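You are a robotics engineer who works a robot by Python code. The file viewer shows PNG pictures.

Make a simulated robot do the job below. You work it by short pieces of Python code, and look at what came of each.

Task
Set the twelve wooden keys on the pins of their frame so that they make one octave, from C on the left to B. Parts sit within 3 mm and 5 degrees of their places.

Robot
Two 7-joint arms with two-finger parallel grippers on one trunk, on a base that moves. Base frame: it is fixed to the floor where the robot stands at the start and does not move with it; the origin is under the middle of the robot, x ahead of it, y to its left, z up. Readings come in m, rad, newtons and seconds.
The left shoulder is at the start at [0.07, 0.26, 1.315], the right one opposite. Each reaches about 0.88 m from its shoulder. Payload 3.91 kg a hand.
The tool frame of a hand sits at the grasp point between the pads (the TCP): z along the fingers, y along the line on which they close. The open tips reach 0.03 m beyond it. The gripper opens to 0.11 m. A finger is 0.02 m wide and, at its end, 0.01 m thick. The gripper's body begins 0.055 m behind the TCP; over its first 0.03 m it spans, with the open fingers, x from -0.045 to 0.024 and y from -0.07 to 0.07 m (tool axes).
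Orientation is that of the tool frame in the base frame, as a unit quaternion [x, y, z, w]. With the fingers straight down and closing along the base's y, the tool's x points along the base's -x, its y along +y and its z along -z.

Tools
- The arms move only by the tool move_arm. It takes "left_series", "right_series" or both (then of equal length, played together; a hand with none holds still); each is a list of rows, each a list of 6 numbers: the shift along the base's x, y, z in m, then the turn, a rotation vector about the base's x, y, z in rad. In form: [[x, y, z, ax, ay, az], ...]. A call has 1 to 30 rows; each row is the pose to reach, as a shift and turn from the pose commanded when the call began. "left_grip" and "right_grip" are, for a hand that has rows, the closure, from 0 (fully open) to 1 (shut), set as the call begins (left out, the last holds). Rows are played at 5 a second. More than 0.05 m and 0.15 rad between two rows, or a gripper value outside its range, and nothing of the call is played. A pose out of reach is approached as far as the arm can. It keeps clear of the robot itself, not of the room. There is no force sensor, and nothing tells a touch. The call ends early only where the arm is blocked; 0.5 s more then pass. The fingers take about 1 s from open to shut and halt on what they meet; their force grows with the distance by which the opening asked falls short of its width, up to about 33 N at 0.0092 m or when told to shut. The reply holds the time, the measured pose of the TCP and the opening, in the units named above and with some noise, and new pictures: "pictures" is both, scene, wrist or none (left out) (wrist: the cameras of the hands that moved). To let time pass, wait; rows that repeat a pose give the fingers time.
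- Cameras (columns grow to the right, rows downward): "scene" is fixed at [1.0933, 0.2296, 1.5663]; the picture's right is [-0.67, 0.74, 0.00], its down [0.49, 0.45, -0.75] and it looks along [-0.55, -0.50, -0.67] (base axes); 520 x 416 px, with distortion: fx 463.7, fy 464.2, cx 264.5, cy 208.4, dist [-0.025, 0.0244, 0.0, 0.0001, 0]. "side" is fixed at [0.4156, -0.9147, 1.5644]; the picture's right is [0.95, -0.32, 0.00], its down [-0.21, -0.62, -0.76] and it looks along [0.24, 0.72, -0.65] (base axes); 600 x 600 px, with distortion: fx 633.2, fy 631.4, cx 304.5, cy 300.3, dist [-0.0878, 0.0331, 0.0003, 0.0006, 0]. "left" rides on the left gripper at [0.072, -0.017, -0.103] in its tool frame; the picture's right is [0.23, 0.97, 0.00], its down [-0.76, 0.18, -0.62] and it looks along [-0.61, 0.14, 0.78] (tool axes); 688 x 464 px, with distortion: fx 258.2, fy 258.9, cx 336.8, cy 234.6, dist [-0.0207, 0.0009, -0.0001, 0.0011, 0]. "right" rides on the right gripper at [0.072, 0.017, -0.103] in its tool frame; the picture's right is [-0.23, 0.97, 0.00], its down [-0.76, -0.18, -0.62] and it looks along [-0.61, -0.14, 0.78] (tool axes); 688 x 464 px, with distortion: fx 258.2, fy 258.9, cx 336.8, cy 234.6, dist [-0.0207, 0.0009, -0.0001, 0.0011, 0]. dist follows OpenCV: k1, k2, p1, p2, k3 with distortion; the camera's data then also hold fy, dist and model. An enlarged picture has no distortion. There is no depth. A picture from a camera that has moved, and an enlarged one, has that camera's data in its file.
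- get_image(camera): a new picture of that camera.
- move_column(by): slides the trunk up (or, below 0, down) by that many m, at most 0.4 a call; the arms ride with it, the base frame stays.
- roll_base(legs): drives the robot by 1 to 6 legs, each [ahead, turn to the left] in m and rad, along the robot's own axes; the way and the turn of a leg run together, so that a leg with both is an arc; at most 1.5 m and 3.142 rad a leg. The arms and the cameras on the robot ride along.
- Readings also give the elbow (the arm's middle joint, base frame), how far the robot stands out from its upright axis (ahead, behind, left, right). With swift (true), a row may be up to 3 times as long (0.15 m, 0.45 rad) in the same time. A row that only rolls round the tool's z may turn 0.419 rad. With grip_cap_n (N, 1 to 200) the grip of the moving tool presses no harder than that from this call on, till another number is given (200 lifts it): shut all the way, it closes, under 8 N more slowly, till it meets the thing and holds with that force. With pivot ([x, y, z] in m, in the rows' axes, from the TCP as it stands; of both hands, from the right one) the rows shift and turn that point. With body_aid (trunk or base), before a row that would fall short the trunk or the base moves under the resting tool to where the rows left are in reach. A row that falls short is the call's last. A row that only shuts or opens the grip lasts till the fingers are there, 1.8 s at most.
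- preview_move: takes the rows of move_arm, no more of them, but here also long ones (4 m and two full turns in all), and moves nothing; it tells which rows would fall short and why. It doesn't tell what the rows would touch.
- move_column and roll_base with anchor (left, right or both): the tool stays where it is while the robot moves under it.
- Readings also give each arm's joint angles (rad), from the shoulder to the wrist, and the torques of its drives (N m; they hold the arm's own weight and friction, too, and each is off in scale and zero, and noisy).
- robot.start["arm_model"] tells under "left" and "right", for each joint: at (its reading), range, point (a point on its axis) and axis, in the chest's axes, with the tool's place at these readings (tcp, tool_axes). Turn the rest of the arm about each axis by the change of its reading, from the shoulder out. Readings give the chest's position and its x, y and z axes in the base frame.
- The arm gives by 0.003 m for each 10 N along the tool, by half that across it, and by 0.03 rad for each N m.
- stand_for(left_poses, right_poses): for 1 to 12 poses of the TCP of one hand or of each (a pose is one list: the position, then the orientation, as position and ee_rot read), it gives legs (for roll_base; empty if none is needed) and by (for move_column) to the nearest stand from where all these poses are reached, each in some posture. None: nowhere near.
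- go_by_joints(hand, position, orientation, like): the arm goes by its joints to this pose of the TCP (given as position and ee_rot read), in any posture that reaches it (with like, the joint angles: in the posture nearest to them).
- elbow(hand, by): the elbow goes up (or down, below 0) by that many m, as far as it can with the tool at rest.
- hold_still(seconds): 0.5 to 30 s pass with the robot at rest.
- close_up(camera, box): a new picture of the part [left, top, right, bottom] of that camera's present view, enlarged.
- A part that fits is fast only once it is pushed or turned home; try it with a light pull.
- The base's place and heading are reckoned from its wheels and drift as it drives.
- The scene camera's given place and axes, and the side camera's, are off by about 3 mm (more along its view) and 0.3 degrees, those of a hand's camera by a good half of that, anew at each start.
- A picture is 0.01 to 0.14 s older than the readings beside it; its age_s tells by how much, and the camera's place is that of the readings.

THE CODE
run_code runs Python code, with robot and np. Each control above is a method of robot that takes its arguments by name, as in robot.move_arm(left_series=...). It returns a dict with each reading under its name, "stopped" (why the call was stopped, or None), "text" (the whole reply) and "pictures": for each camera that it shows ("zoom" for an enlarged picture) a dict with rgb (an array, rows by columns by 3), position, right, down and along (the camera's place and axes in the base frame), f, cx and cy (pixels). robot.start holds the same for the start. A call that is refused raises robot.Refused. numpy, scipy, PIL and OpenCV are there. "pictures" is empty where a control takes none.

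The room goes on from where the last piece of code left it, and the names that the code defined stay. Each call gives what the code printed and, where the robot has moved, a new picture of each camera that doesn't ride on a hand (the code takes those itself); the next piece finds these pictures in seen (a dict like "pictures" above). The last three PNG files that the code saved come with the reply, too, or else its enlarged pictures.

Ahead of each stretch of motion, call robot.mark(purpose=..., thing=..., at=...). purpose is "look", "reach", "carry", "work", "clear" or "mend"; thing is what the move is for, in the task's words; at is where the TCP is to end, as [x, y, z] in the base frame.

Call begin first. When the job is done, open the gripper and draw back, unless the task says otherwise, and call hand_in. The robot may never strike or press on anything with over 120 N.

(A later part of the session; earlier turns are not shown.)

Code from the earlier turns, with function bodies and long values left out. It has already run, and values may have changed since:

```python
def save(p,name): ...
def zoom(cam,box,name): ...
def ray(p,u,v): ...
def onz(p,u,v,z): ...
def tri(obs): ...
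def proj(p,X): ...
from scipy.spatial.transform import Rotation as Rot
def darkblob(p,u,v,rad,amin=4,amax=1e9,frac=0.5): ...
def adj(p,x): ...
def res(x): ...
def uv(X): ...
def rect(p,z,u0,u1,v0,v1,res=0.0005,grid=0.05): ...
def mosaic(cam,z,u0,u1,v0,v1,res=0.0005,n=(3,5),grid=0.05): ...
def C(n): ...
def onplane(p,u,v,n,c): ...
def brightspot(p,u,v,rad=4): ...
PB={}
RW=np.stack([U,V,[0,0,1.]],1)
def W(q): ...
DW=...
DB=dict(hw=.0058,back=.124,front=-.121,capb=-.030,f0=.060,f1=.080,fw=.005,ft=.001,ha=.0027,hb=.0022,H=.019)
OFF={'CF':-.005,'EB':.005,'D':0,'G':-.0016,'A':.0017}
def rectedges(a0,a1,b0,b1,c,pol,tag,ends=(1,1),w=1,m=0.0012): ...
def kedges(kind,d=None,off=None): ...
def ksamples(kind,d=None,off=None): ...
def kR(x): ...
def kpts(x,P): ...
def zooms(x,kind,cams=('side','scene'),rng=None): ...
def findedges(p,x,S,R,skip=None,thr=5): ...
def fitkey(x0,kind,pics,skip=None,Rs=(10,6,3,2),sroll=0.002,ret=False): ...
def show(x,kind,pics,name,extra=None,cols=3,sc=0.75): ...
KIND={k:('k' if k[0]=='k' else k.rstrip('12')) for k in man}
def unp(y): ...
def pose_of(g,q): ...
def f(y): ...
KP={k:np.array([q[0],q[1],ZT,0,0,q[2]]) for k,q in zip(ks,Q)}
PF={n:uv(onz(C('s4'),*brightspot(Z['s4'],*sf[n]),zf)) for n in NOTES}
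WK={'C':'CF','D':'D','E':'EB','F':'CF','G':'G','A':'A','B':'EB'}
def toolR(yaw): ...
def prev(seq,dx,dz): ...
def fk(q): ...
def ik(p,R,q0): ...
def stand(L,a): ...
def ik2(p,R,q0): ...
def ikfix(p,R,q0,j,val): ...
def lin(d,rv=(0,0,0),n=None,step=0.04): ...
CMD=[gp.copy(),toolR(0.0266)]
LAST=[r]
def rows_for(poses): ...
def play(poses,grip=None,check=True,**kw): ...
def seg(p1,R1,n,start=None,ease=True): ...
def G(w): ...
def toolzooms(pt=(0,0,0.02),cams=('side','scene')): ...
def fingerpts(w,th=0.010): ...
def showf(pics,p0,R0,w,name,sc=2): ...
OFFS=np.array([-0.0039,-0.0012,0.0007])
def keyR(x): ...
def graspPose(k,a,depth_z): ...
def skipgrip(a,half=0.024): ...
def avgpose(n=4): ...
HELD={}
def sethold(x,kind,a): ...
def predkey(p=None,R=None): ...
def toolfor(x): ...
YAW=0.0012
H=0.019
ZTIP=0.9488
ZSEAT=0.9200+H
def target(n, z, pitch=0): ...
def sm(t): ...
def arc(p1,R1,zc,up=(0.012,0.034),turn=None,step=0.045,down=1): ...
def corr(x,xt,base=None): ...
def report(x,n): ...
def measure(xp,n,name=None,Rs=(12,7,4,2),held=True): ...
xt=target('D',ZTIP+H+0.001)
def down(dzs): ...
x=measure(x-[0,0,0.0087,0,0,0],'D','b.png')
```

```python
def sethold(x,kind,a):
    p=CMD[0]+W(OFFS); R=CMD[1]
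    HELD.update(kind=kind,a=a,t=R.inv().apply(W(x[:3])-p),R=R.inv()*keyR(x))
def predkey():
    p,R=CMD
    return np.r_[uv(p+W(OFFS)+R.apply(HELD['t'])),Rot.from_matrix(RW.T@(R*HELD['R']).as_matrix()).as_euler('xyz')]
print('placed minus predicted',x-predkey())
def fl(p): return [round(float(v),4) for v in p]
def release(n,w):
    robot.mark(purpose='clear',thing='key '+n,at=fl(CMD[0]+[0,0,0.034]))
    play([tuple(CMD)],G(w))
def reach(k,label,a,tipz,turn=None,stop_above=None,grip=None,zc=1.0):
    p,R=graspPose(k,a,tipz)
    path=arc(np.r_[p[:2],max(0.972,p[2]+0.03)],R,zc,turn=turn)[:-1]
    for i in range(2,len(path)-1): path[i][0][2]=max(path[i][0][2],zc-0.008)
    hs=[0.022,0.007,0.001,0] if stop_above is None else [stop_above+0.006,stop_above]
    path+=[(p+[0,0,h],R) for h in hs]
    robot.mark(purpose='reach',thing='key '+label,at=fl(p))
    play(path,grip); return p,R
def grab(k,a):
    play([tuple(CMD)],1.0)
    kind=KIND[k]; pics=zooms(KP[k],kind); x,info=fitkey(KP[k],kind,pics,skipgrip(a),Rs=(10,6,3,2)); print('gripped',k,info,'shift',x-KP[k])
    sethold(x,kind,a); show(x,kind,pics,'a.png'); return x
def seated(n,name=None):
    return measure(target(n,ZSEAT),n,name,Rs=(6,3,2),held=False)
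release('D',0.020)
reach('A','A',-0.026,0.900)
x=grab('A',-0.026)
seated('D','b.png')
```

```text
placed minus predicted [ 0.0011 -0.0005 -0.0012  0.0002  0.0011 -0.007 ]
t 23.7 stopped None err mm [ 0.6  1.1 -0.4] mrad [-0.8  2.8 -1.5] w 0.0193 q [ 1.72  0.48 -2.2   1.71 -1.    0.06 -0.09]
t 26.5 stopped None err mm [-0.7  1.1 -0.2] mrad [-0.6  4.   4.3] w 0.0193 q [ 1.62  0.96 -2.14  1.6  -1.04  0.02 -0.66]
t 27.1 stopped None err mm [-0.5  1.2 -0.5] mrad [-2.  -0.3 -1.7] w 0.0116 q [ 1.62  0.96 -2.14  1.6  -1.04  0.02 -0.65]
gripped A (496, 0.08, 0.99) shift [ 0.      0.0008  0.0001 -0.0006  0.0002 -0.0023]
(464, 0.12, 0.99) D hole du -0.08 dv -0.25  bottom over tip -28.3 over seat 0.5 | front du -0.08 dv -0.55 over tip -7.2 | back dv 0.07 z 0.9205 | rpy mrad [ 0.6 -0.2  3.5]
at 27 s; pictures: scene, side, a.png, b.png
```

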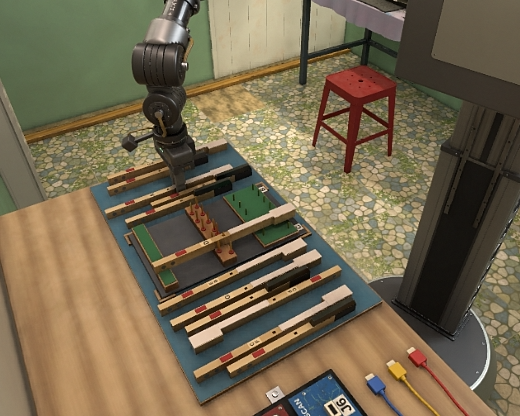

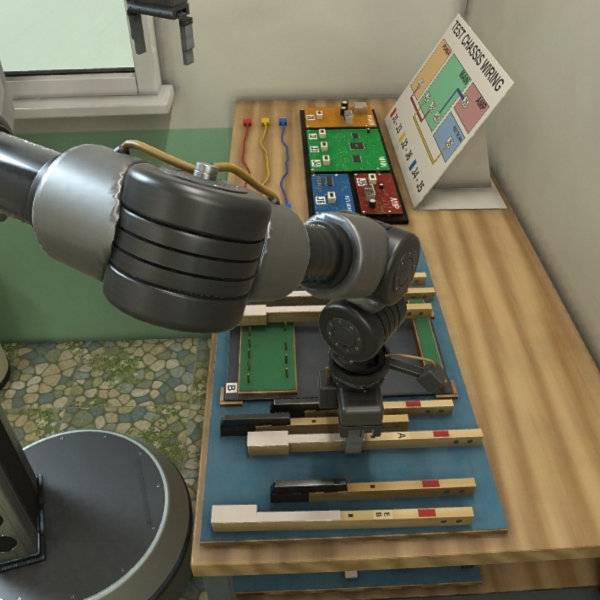

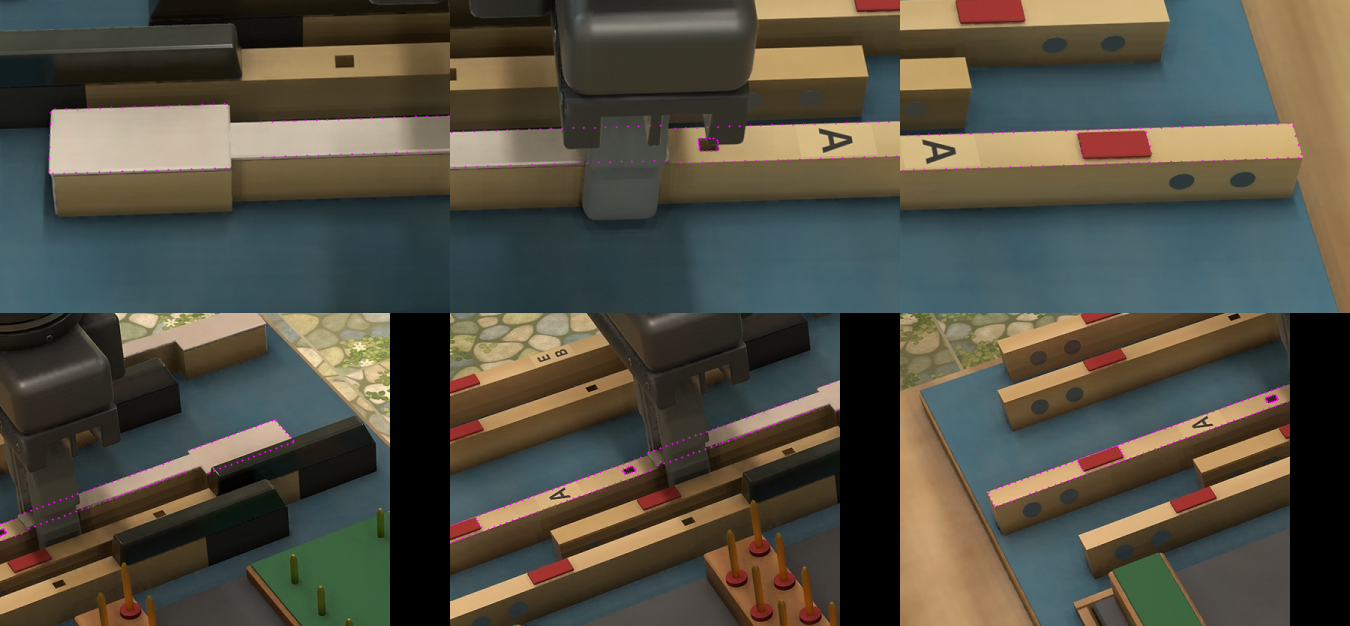

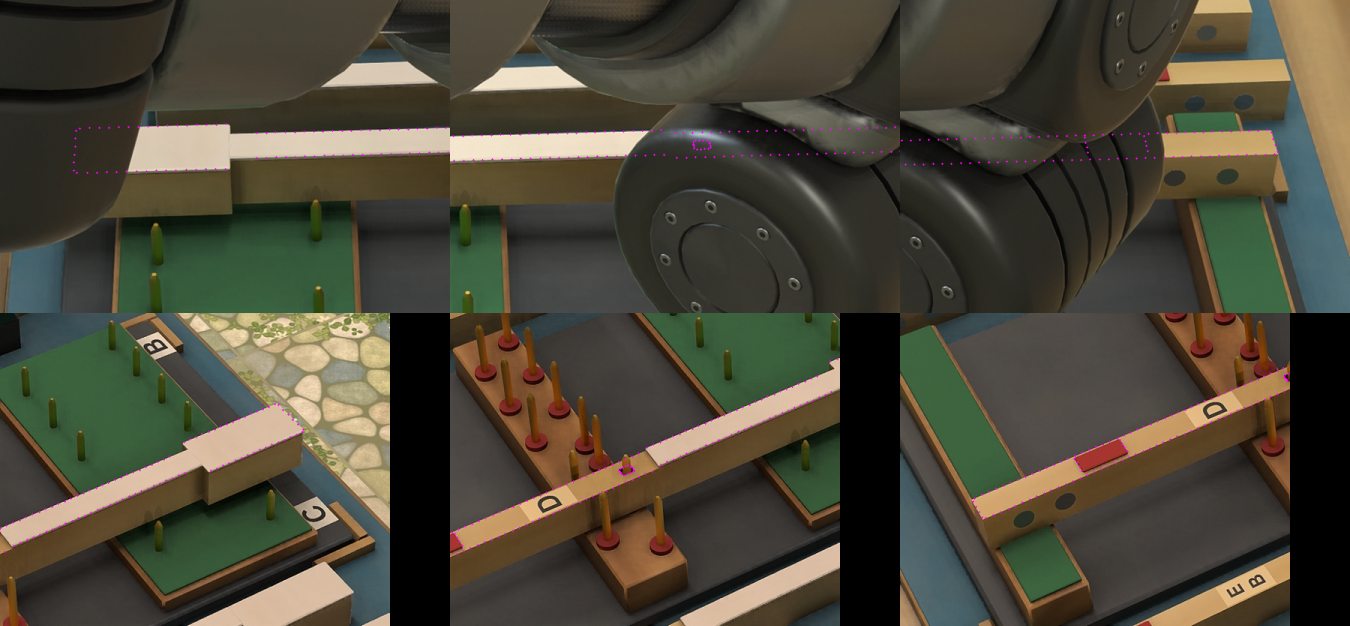

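```python
ZSEAT=0.9205+H
BIAS=np.array([0.0003,-0.0008,-0.0005,0,0,-0.002])
def carry(n,label=None,turn=None,over=0.005,pitch=0):
    xt=target(n,ZTIP+H+over,pitch); p,R=toolfor(xt-BIAS)
    zc=p[2]+0.014
    robot.mark(purpose='carry',thing='key '+(label or n),at=fl(toolfor(target(n,ZSEAT))[0]))
    play(arc(p,R,zc,turn=turn))
    x=measure(xt,n,'b.png',Rs=(14,8,4,2)); print('vs predicted',x-predkey()); return x
x=carry('A')
```

```text
t 29.0 stopped None err mm [0.1 0.  1.2] mrad [ 1.7 -1.5  0. ] w 0.0115 q [ 1.74  0.78 -2.05  1.83 -1.19  0.02 -0.26]
(489, 0.17, 0.98) A hole du -0.69 dv -0.12  bottom over tip 7.6 over seat 36.4 | front du -0.69 dv -0.68 over tip 28.3 | back dv 0.53 z 0.9567 | rpy mrad [ 0.3 -2.4  5.8]
vs predicted [-0.0004 -0.0009  0.0021  0.0003 -0.0024  0.0026]
at 29 s; pictures: scene, side, b.png
```

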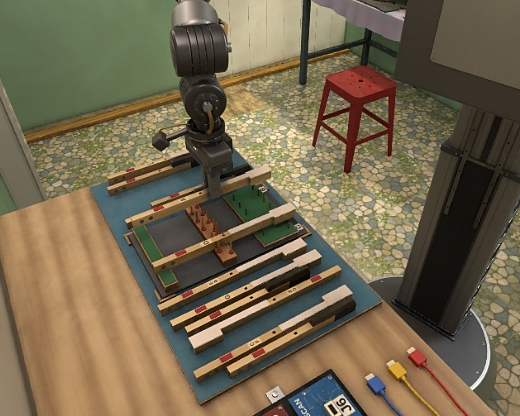

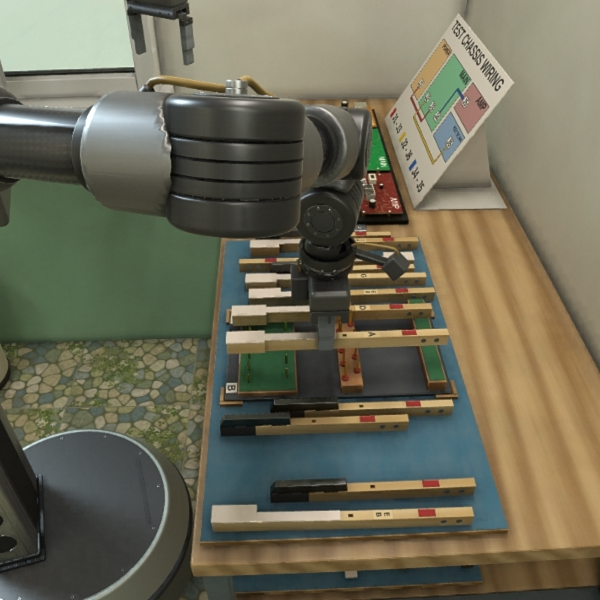

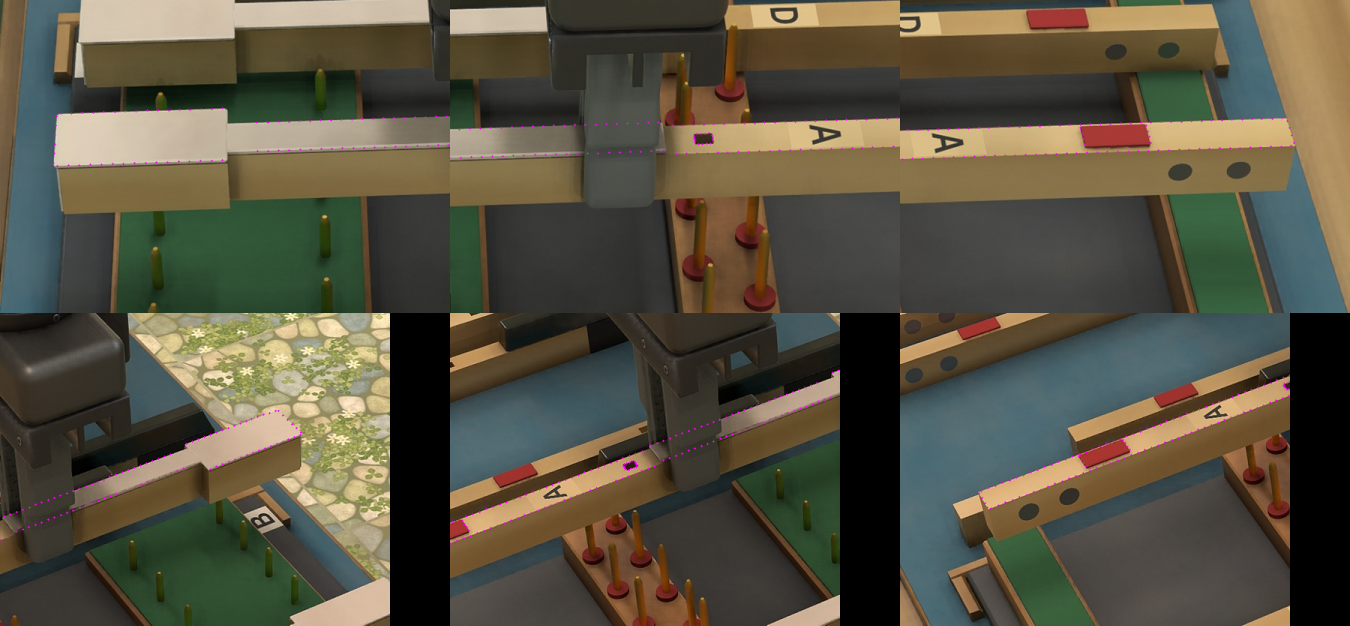

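```python
BIAS=np.array([0.0,-0.0008,0.0005,0,0,0.0])
def errs(x,n):
    kind=WK.get(n,'k'); R=kR(x); hb=x[:3]+R@[0,0,-H]; fr=x[:3]+R@[-(PB[n][0]-PF[n][0]),OFF.get(kind,0),-H]
    return (hb-PB[n])[:2],(fr-PF[n])[1]
def totip(x,n,pitch=0,over=0.0015):
    xt=target(n,ZTIP+H+over,pitch); play([corr(x,xt)]); return measure(xt,n,'b.png')
def insert(x,n,zend=None,pitch=0,fr=(0.12,0.3,0.55,0.75,0.9,1.0),gain=0.7):
    zend=zend or ZSEAT
    xt=target(n,zend,pitch); xt=xt+(1-gain)*(x-xt)*[1,1,0,1,1,1]
    p,R=corr(x,xt); z0=CMD[0][2]
    play([(np.r_[p[:2],z0+(p[2]-z0)*f],R) for f in fr])
    return measure(xt,n,'b.png')
def good(x,n):
    h,f=errs(x,n); return abs(h[0])<0.0011 and abs(h[1])<0.0008 and abs(f)<0.0012
x=totip(x,'A')
if good(x,'A'): x=insert(x,'A')
```

```text
t 29.6 stopped None err mm [-0.1 -0.3 -0.2] mrad [ 2.  -3.9  4.6] w 0.0115 q [ 1.73  0.77 -2.05  1.82 -1.18  0.02 -0.27]
(470, 0.16, 0.98) A hole du 0.86 dv 0.06  bottom over tip 1.1 over seat 29.9 | front du 0.86 dv -0.52 over tip 21.9 | back dv 0.72 z 0.9501 | rpy mrad [ 0.5 -1.8  5.9]
t 31.1 stopped None err mm [0.1 0.4 0.7] mrad [ 0.4 -5.4 -2. ] w 0.0115 q [ 1.66  0.76 -2.06  1.79 -1.14 -0.03 -0.28]
(495, 0.15, 1.0) A hole du -0.47 dv -0.02  bottom over tip -28.3 over seat 0.5 | front du -0.47 dv 0.58 over tip -7.4 | back dv -0.61 z 0.9207 | rpy mrad [ 0.4 -1.2 -3. ]
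at 31 s; pictures: scene, side, b.png
```

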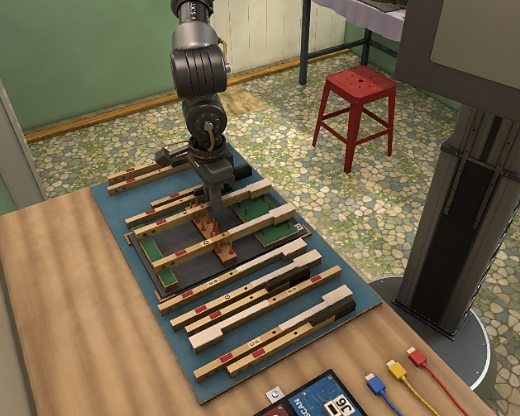

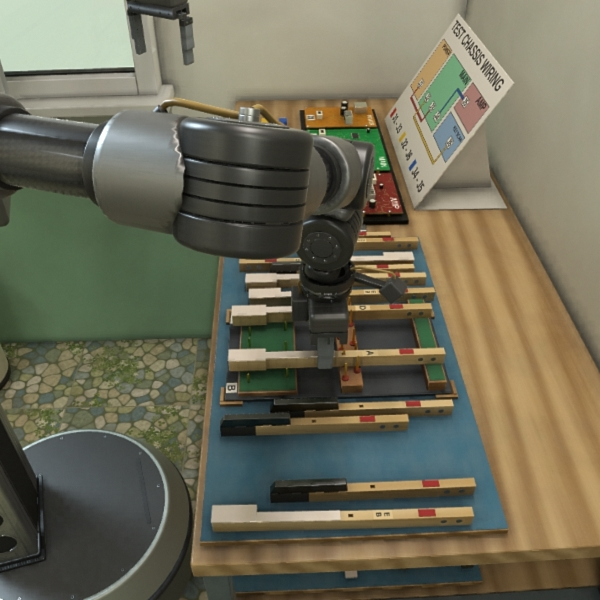

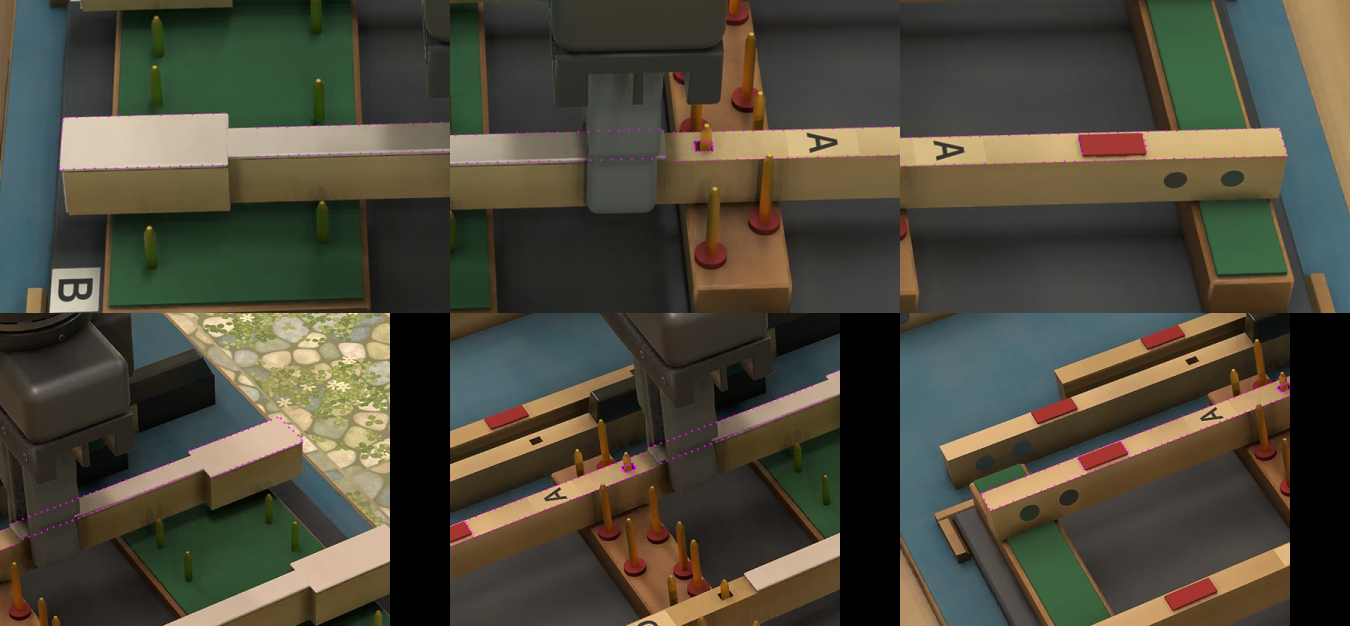

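```python
def corrg(x,xt,gain=0.6): return corr(x,xt+(1-gain)*(x-xt)*[1,1,0,1,1,1])
def totip(x,n,pitch=0,over=0.0015,adjx=0):
    xt=target(n,ZTIP+H+over,pitch)+adjx; play([corrg(x,xt)]); return measure(xt,n,'b.png')
def insert(x,n,zend=None,pitch=0,fr=(0.12,0.3,0.55,0.75,0.9,1.0),gain=0.4,adjx=0):
    xt=target(n,zend or ZSEAT,pitch)+adjx
    p,R=corrg(x,xt,gain); z0=CMD[0][2]
    play([(np.r_[p[:2],z0+(p[2]-z0)*f],R) for f in fr])
    return measure(xt,n,'b.png')
OFFS[1]=-0.0003
release('A',0.020)
reach('EB2','B',-0.026,0.900)
x=grab('EB2',-0.026)
XS={'A':seated('A'),'D':seated('D')}
BIAS=np.array([0.0,-0.0007,0.0008,0,0,0.002])
x=carry('B',over=0.004)
```

```text
t 32.1 stopped None err mm [ 0.4  0.2 -1. ] mrad [ 0.4 -5.4 -2. ] w 0.0198 q [ 1.66  0.76 -2.06  1.78 -1.14 -0.03 -0.28]
t 35.0 stopped None err mm [-0.  -0.5 -0.5] mrad [4.  0.5 3.3] w 0.0198 q [ 1.69  1.23 -2.17  1.64 -1.07  0.01 -0.88]
t 35.8 stopped None err mm [ 0.1 -0.4 -0.7] mrad [ 4.2 -1.4  3.3] w 0.0119 q [ 1.69  1.23 -2.17  1.64 -1.07  0.01 -0.88]
gripped EB2 (451, 0.13, 0.95) shift [ 0.0001 -0.0001 -0.      0.0002  0.0003  0.0013]
(389, 0.15, 1.0) A hole du -0.43 dv 0.10  bottom over tip -28.2 over seat 0.6 | front du -0.43 dv 0.78 over tip -7.0 | back dv -0.58 z 0.9206 | rpy mrad [-0.   0.5 -3.6]
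(415, 0.11, 0.99) D hole du -0.13 dv -0.22  bottom over tip -28.2 over seat 0.6 | front du -0.13 dv -0.48 over tip -7.1 | back dv 0.06 z 0.9205 | rpy mrad [0.1 0.3 3.2]
t 38.0 stopped None err mm [ 1.  -0.5 -1. ] mrad [-3.8 -0.3 -0.3] w 0.0119 q [ 1.7   0.85 -1.99  1.83 -1.24  0.   -0.32]
(491, 0.13, 0.99) B hole du 0.57 dv -0.46  bottom over tip 3.4 over seat 32.2 | front du 0.60 dv 0.49 over tip 24.6 | back dv -1.45 z 0.9521 | rpy mrad [-0.5  0.9 -5.8]
vs predicted [ 0.0006 -0.0011  0.0002 -0.0005  0.0009 -0.005 ]
at 38 s; pictures: scene, side, a.png, b.png
```

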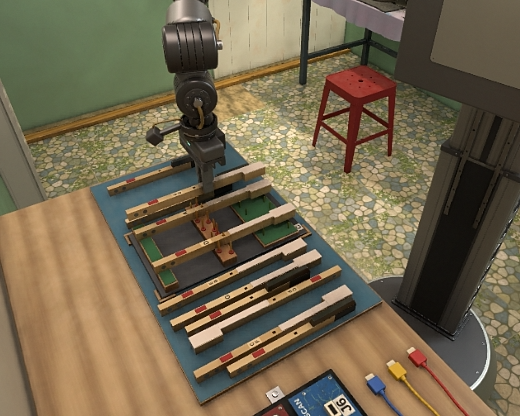

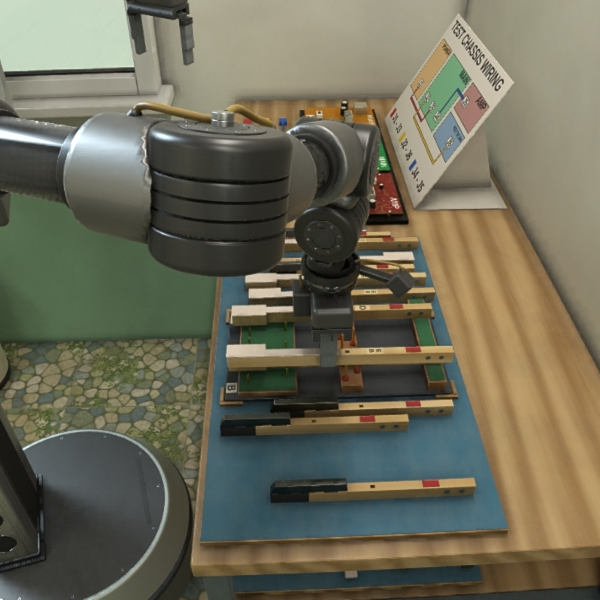

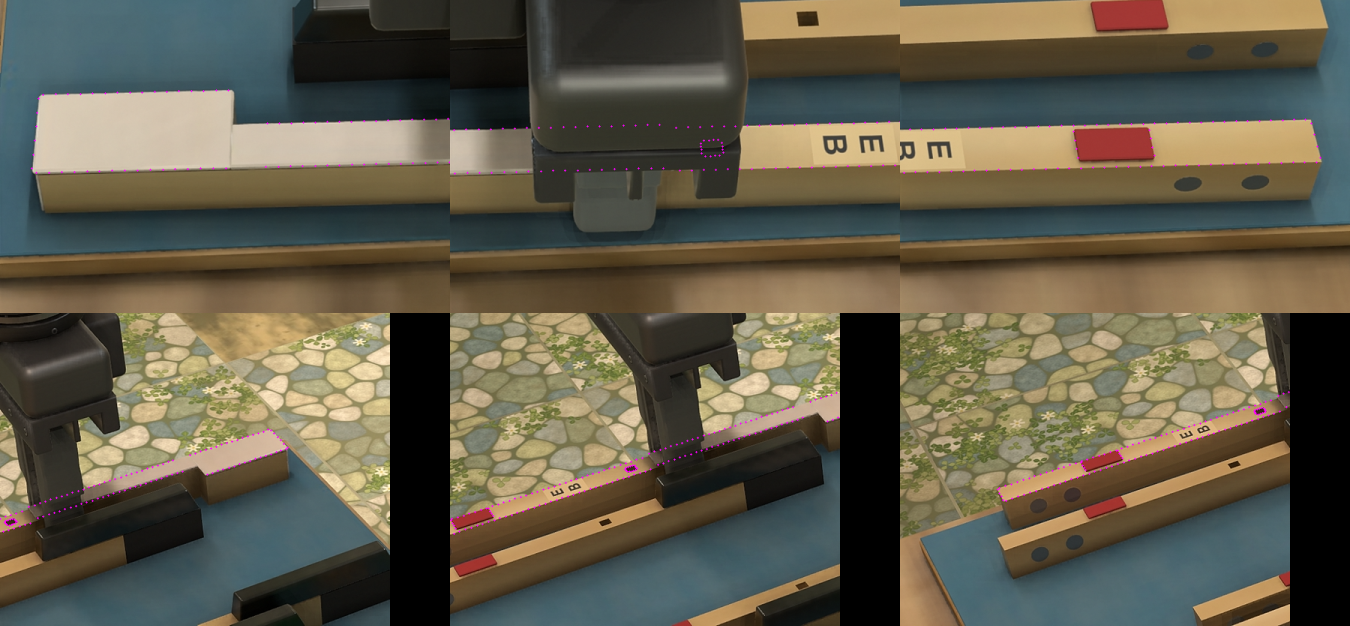

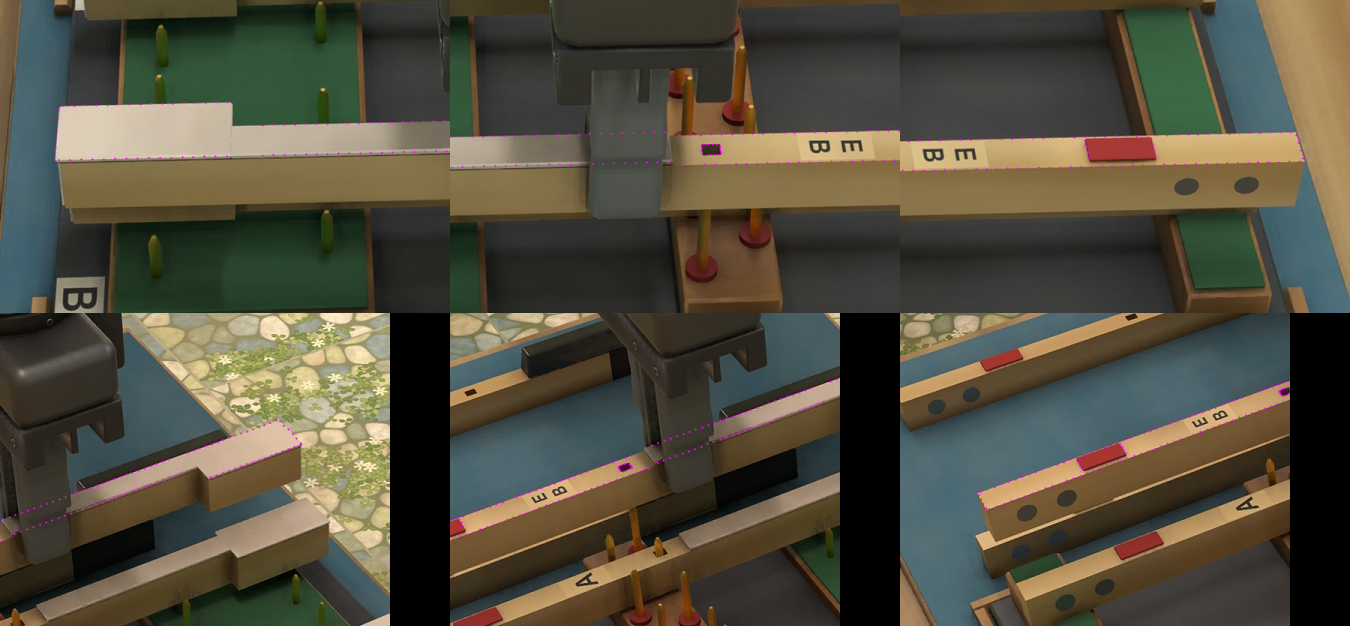

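```python
FR=(0.06,0.16,0.3,0.45,0.62,0.77,0.9,1.0)
x=insert(x,'B',fr=FR,gain=0.6)
```

```text
t 40.1 stopped None err mm [ 1.   0.5 -0.1] mrad [-3.8 -1.8 -2.5] w 0.0119 q [ 1.63  0.84 -2.    1.79 -1.19 -0.05 -0.35]
(497, 0.14, 1.0) B hole du -0.75 dv 0.04  bottom over tip -28.3 over seat 0.5 | front du -0.74 dv 0.53 over tip -7.2 | back dv -0.47 z 0.9205 | rpy mrad [ 0.5 -0.1 -2.4]
at 40 s; pictures: scene, side, b.png
```

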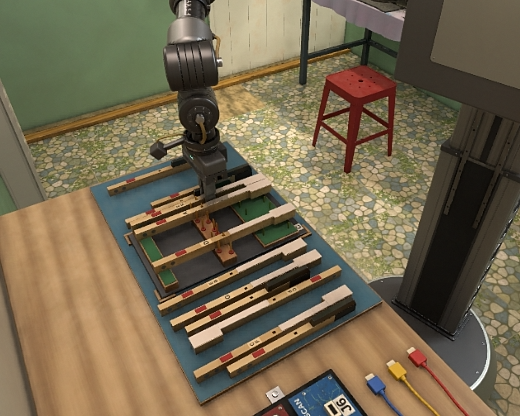

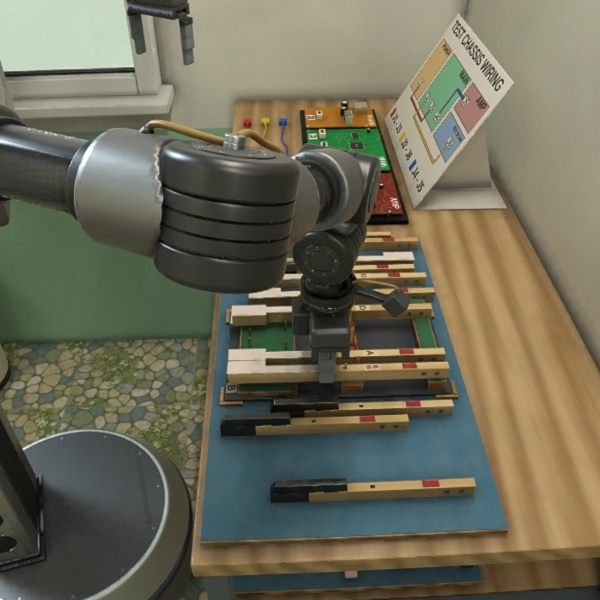

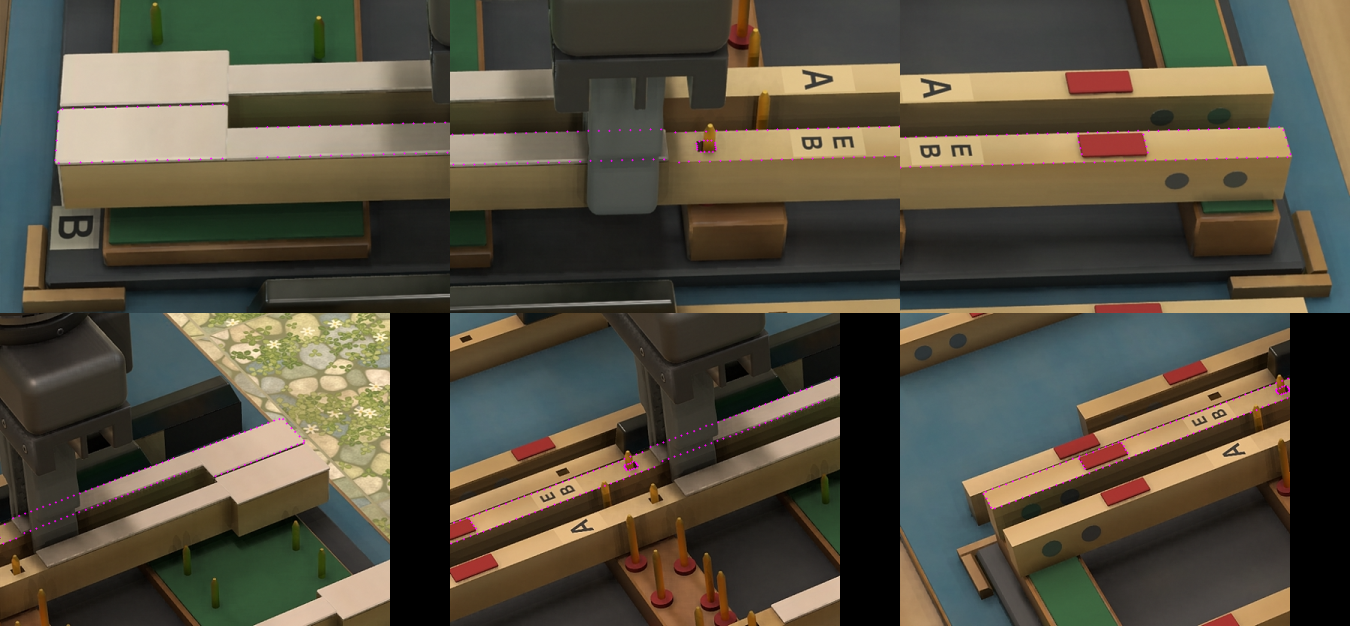

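```python
release('B',0.0182)
reach('k2','A sharp (black)',-0.045,0.9152)
x=grab('k2',-0.045)
XS['B']=seated('B'); XS['A']=seated('A')
tz=toolzooms(); showf(tz,CMD[0]+W(OFFS),CMD[1],LAST[0]['right_grip_width'],'b.png',sc=2)
zoom('right',[250,110,420,230],'h')
```

```text
t 40.8 stopped None err mm [ 1.2  0.8 -0.3] mrad [-3.8 -1.8 -2.5] w 0.0186 q [ 1.63  0.84 -2.    1.79 -1.19 -0.05 -0.35]
t 43.7 stopped None err mm [-0.6  0.9 -0.4] mrad [-5.9 -0.8 -1.3] w 0.0186 q [ 1.58  0.18 -1.99  1.39 -1.16  0.09 -0.06]
t 44.3 stopped None err mm [-0.3  0.8 -0.4] mrad [-5.7 -2.8 -1.3] w 0.0094 q [ 1.58  0.18 -1.99  1.39 -1.16  0.09 -0.06]
gripped k2 (389, 0.11, 1.0) shift [-0.     -0.0001  0.      0.002  -0.0002 -0.0001]
(559, 0.12, 0.97) B hole du -0.43 dv -0.03  bottom over tip -28.3 over seat 0.5 | front du -0.42 dv 0.48 over tip -7.2 | back dv -0.56 z 0.9205 | rpy mrad [ 0.5  0.2 -2.5]
(569, 0.12, 0.99) A hole du -0.38 dv 0.42  bottom over tip -28.2 over seat 0.6 | front du -0.39 dv 0.51 over tip -7.2 | back dv 0.36 z 0.9206 | rpy mrad [ 0.1 -0.   0.8]
at 44 s; pictures: scene, side, a.png, b.png, h.png
```

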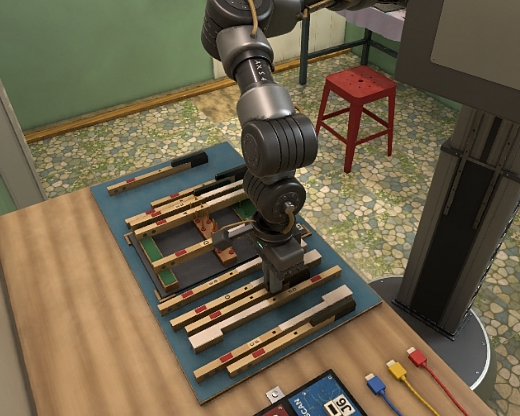

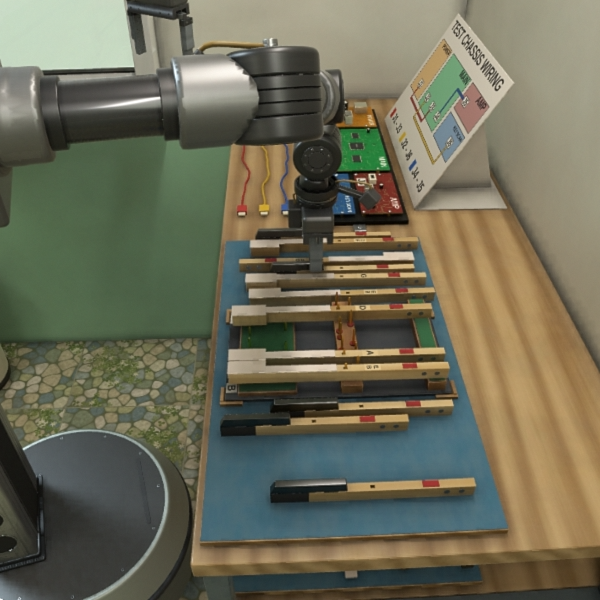

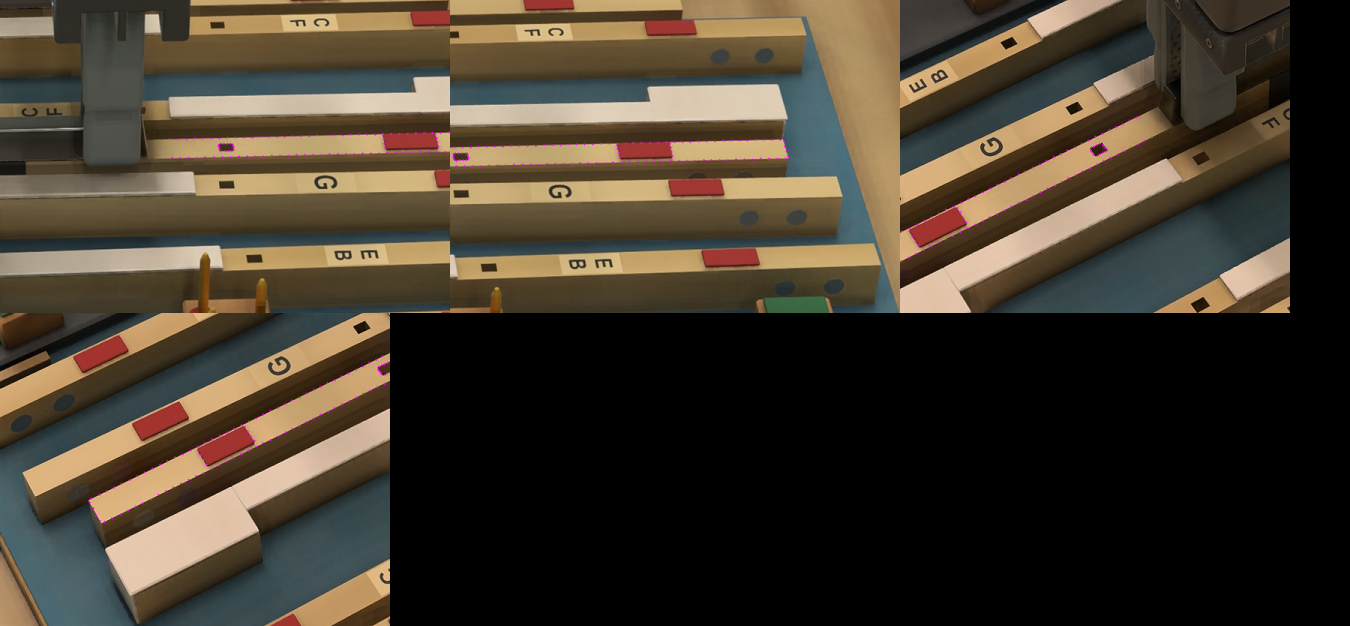

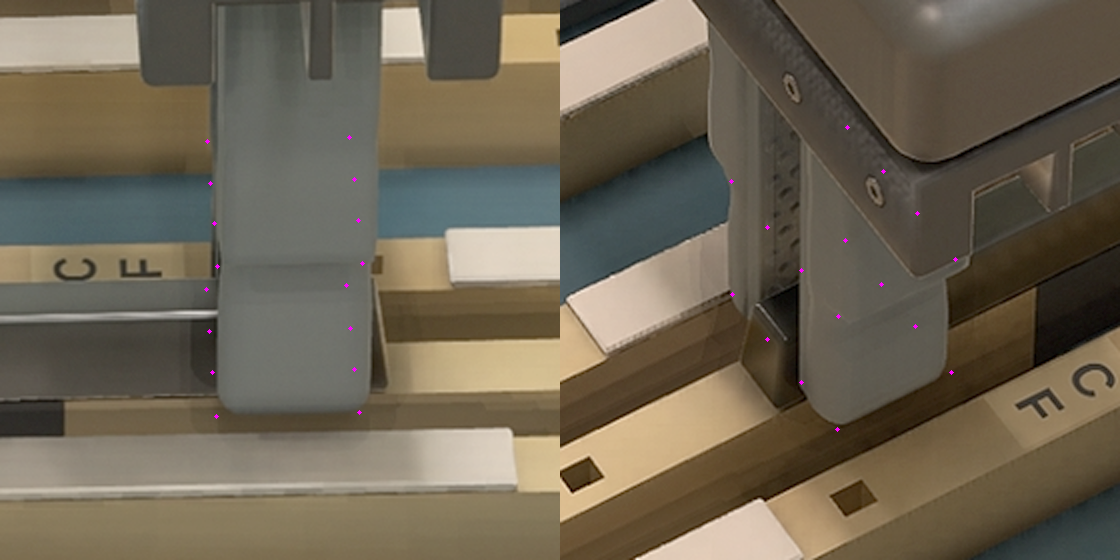

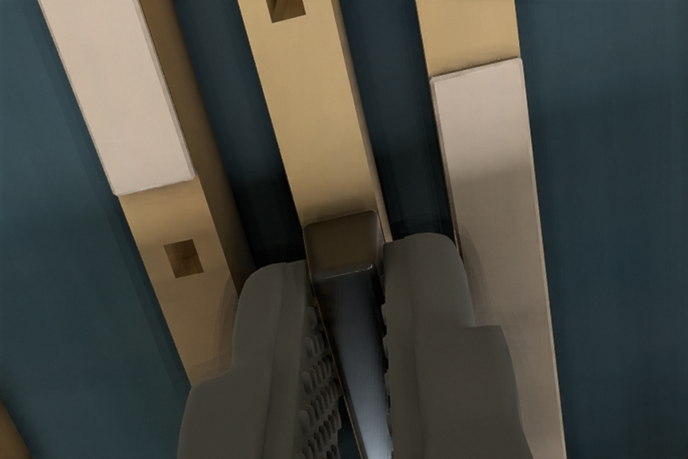

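```python
def measure(xp,n,name=None,Rs=(12,7,4,2),held=True):
    kind=WK.get(n,'k'); pics=zooms(xp,kind); x,info=fitkey(xp,kind,pics,skipgrip(HELD['a']) if held else None,Rs=Rs,sroll=0.01); print(info,end=' '); report(x,n)
    if name: show(x,kind,pics,name,cols=2 if kind=='k' else 3,sc=1 if kind=='k' else .75)
    return x
BIAS=np.array([0.0,0.0,0.0,0,0,0.0])
x=carry('A#','A sharp (black)',over=0.004)
```

```text
t 46.9 stopped None err mm [-0.  -0.2  0.5] mrad [-2.  -0.7 -1.7] w 0.0094 q [ 1.77  0.81 -2.05  1.85 -1.22  0.04 -0.27]
(352, 0.12, 1.0) A# hole du -0.35 dv -0.13  bottom over tip 4.2 over seat 33.0 | front du -0.35 dv -0.04 over tip 25.5 | back dv -0.22 z 0.9527 | rpy mrad [8.1 2.4 0.4]
vs predicted [-0.0003 -0.0003  0.0002  0.0081  0.0024 -0.0008]
at 47 s; pictures: scene, side, b.png
```

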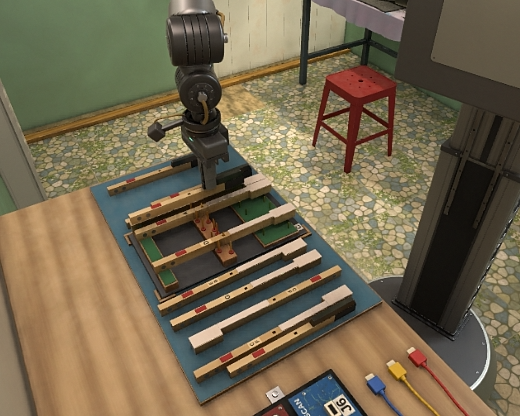

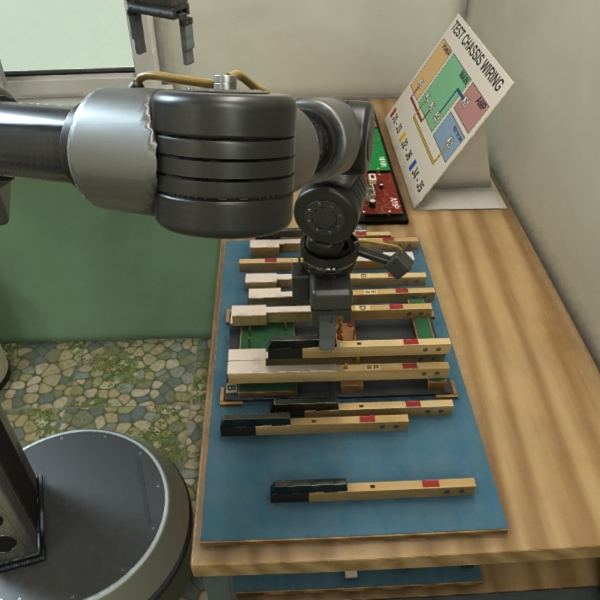

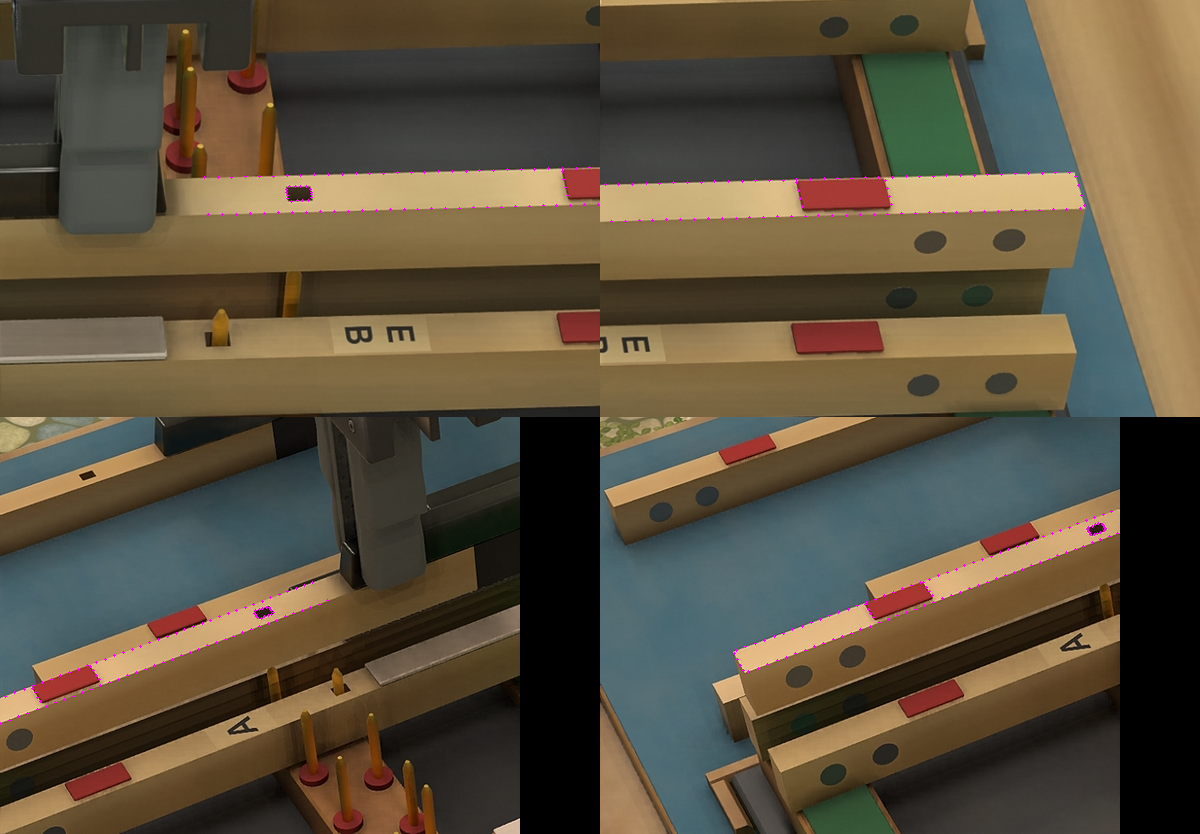

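```python
def corrg(x,xt,gain=0.6):
    x=x.copy(); x[1]+=H*x[3]; x[3]=0
    return corr(x,xt+(1-gain)*(x-xt)*[1,1,0,1,1,1])
DU=np.array([0.0008,0,0,0,0,0])
x=insert(x,'A#',fr=FR,gain=0.6,adjx=DU+[0,0.0001,0,0,0,0])
```

```text
t 48.8 stopped None err mm [ 1.4 -0.3  0.4] mrad [-3.7 -1.5 -2.1] w 0.0094 q [ 1.7   0.8  -2.06  1.81 -1.17 -0.01 -0.3 ]
(365, 0.16, 1.0) A# hole du -0.47 dv -0.43  bottom over tip -28.3 over seat 0.5 | front du -0.47 dv -0.26 over tip -7.4 | back dv -0.64 z 0.9207 | rpy mrad [ 9.6 -1.8 -0.5]
at 49 s; pictures: scene, side, b.png
```

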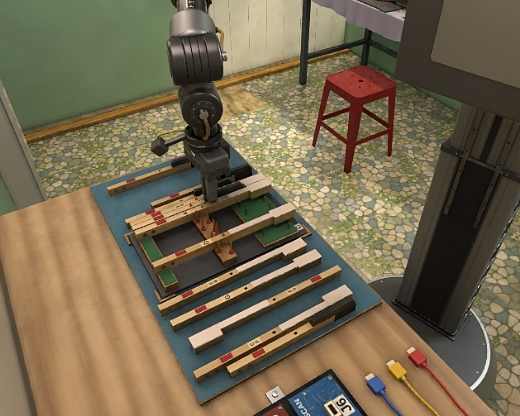

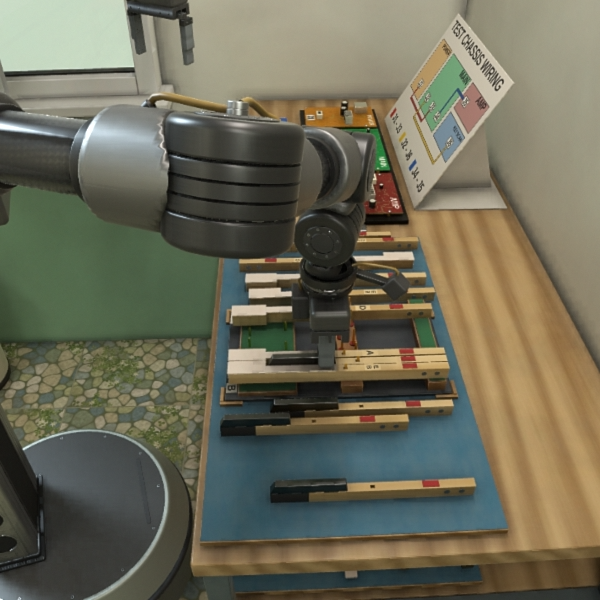

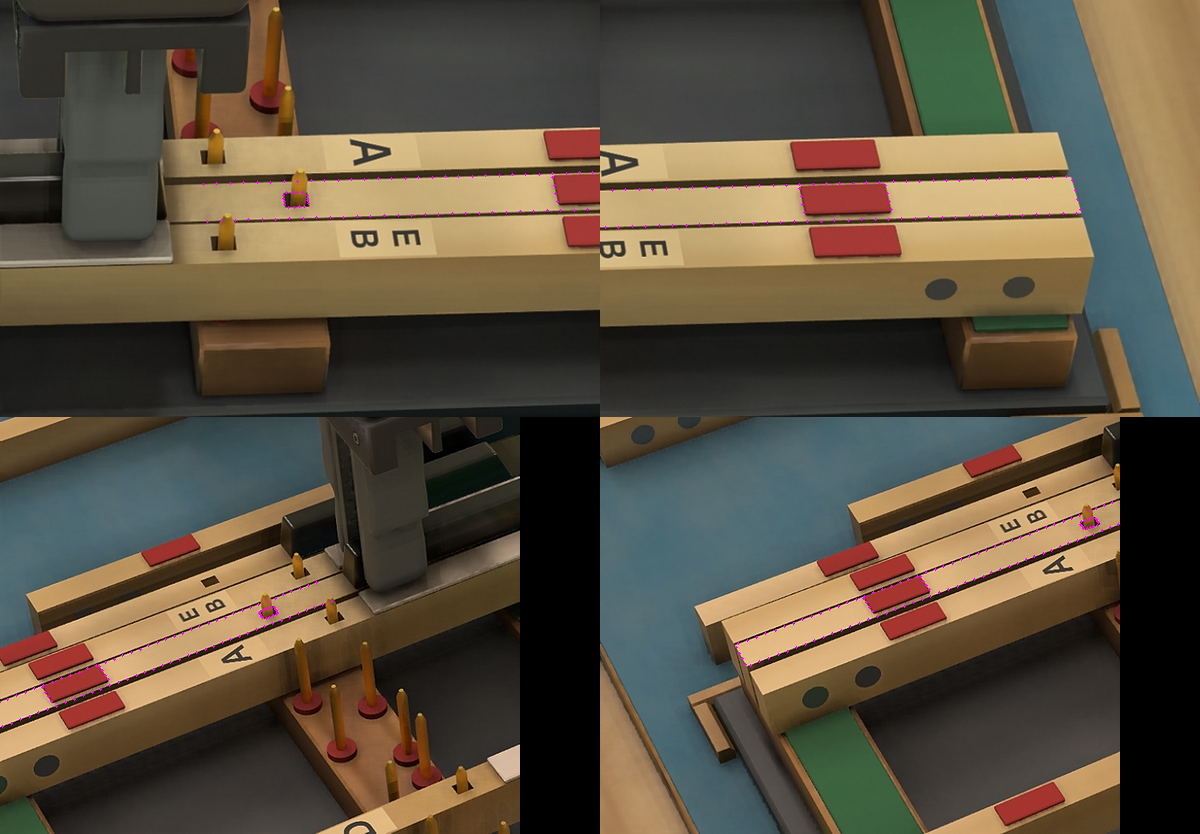

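```python
release('A sharp (black)',0.020)
reach('G','G',-0.026,0.900)
x=grab('G',-0.026)
for n in ['A#','A']: XS[n]=seated(n)
x=carry('G',over=0.004)
```

```text
t 49.7 stopped None err mm [ 1.7 -0.3  0.2] mrad [-3.7 -1.5 -2.1] w 0.0196 q [ 1.7   0.8  -2.06  1.81 -1.17 -0.01 -0.3 ]
t 52.7 stopped None err mm [ 0.3 -0.4 -0.8] mrad [ 2.3 -1.7 -3.3] w 0.0196 q [ 1.54  0.22 -2.01  1.34 -1.13  0.07 -0.14]
t 53.5 stopped None err mm [-0.5 -0.6  0.2] mrad [ 2.3 -1.7 -3.3] w 0.0118 q [ 1.55  0.22 -2.01  1.34 -1.13  0.07 -0.14]
gripped G (502, 0.1, 0.98) shift [ 0.0001 -0.0009  0.      0.0023 -0.     -0.0002]
(364, 0.16, 1.0) A# hole du -0.50 dv -0.45  bottom over tip -28.3 over seat 0.5 | front du -0.50 dv -0.27 over tip -7.3 | back dv -0.68 z 0.9205 | rpy mrad [ 2.3 -0.2 -0.6]
(503, 0.12, 0.98) A hole du -0.38 dv 0.44  bottom over tip -28.3 over seat 0.5 | front du -0.39 dv 0.53 over tip -7.2 | back dv 0.39 z 0.9206 | rpy mrad [ 1.6 -0.1  0.8]
t 55.7 stopped None err mm [ 1.4 -0.5 -0.4] mrad [-1.6 -0.6  0.3] w 0.0117 q [ 1.68  0.71 -2.    1.79 -1.21  0.   -0.22]
(477, 0.13, 0.98) G hole du -0.34 dv -0.51  bottom over tip 2.7 over seat 31.5 | front du -0.34 dv -0.53 over tip 24.0 | back dv -0.52 z 0.9512 | rpy mrad [-2.3  1.8  1.1]
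vs predicted [-0.0003 -0.0005 -0.0013 -0.0023  0.0018 -0.0001]
at 56 s; pictures: scene, side, a.png, b.png
```

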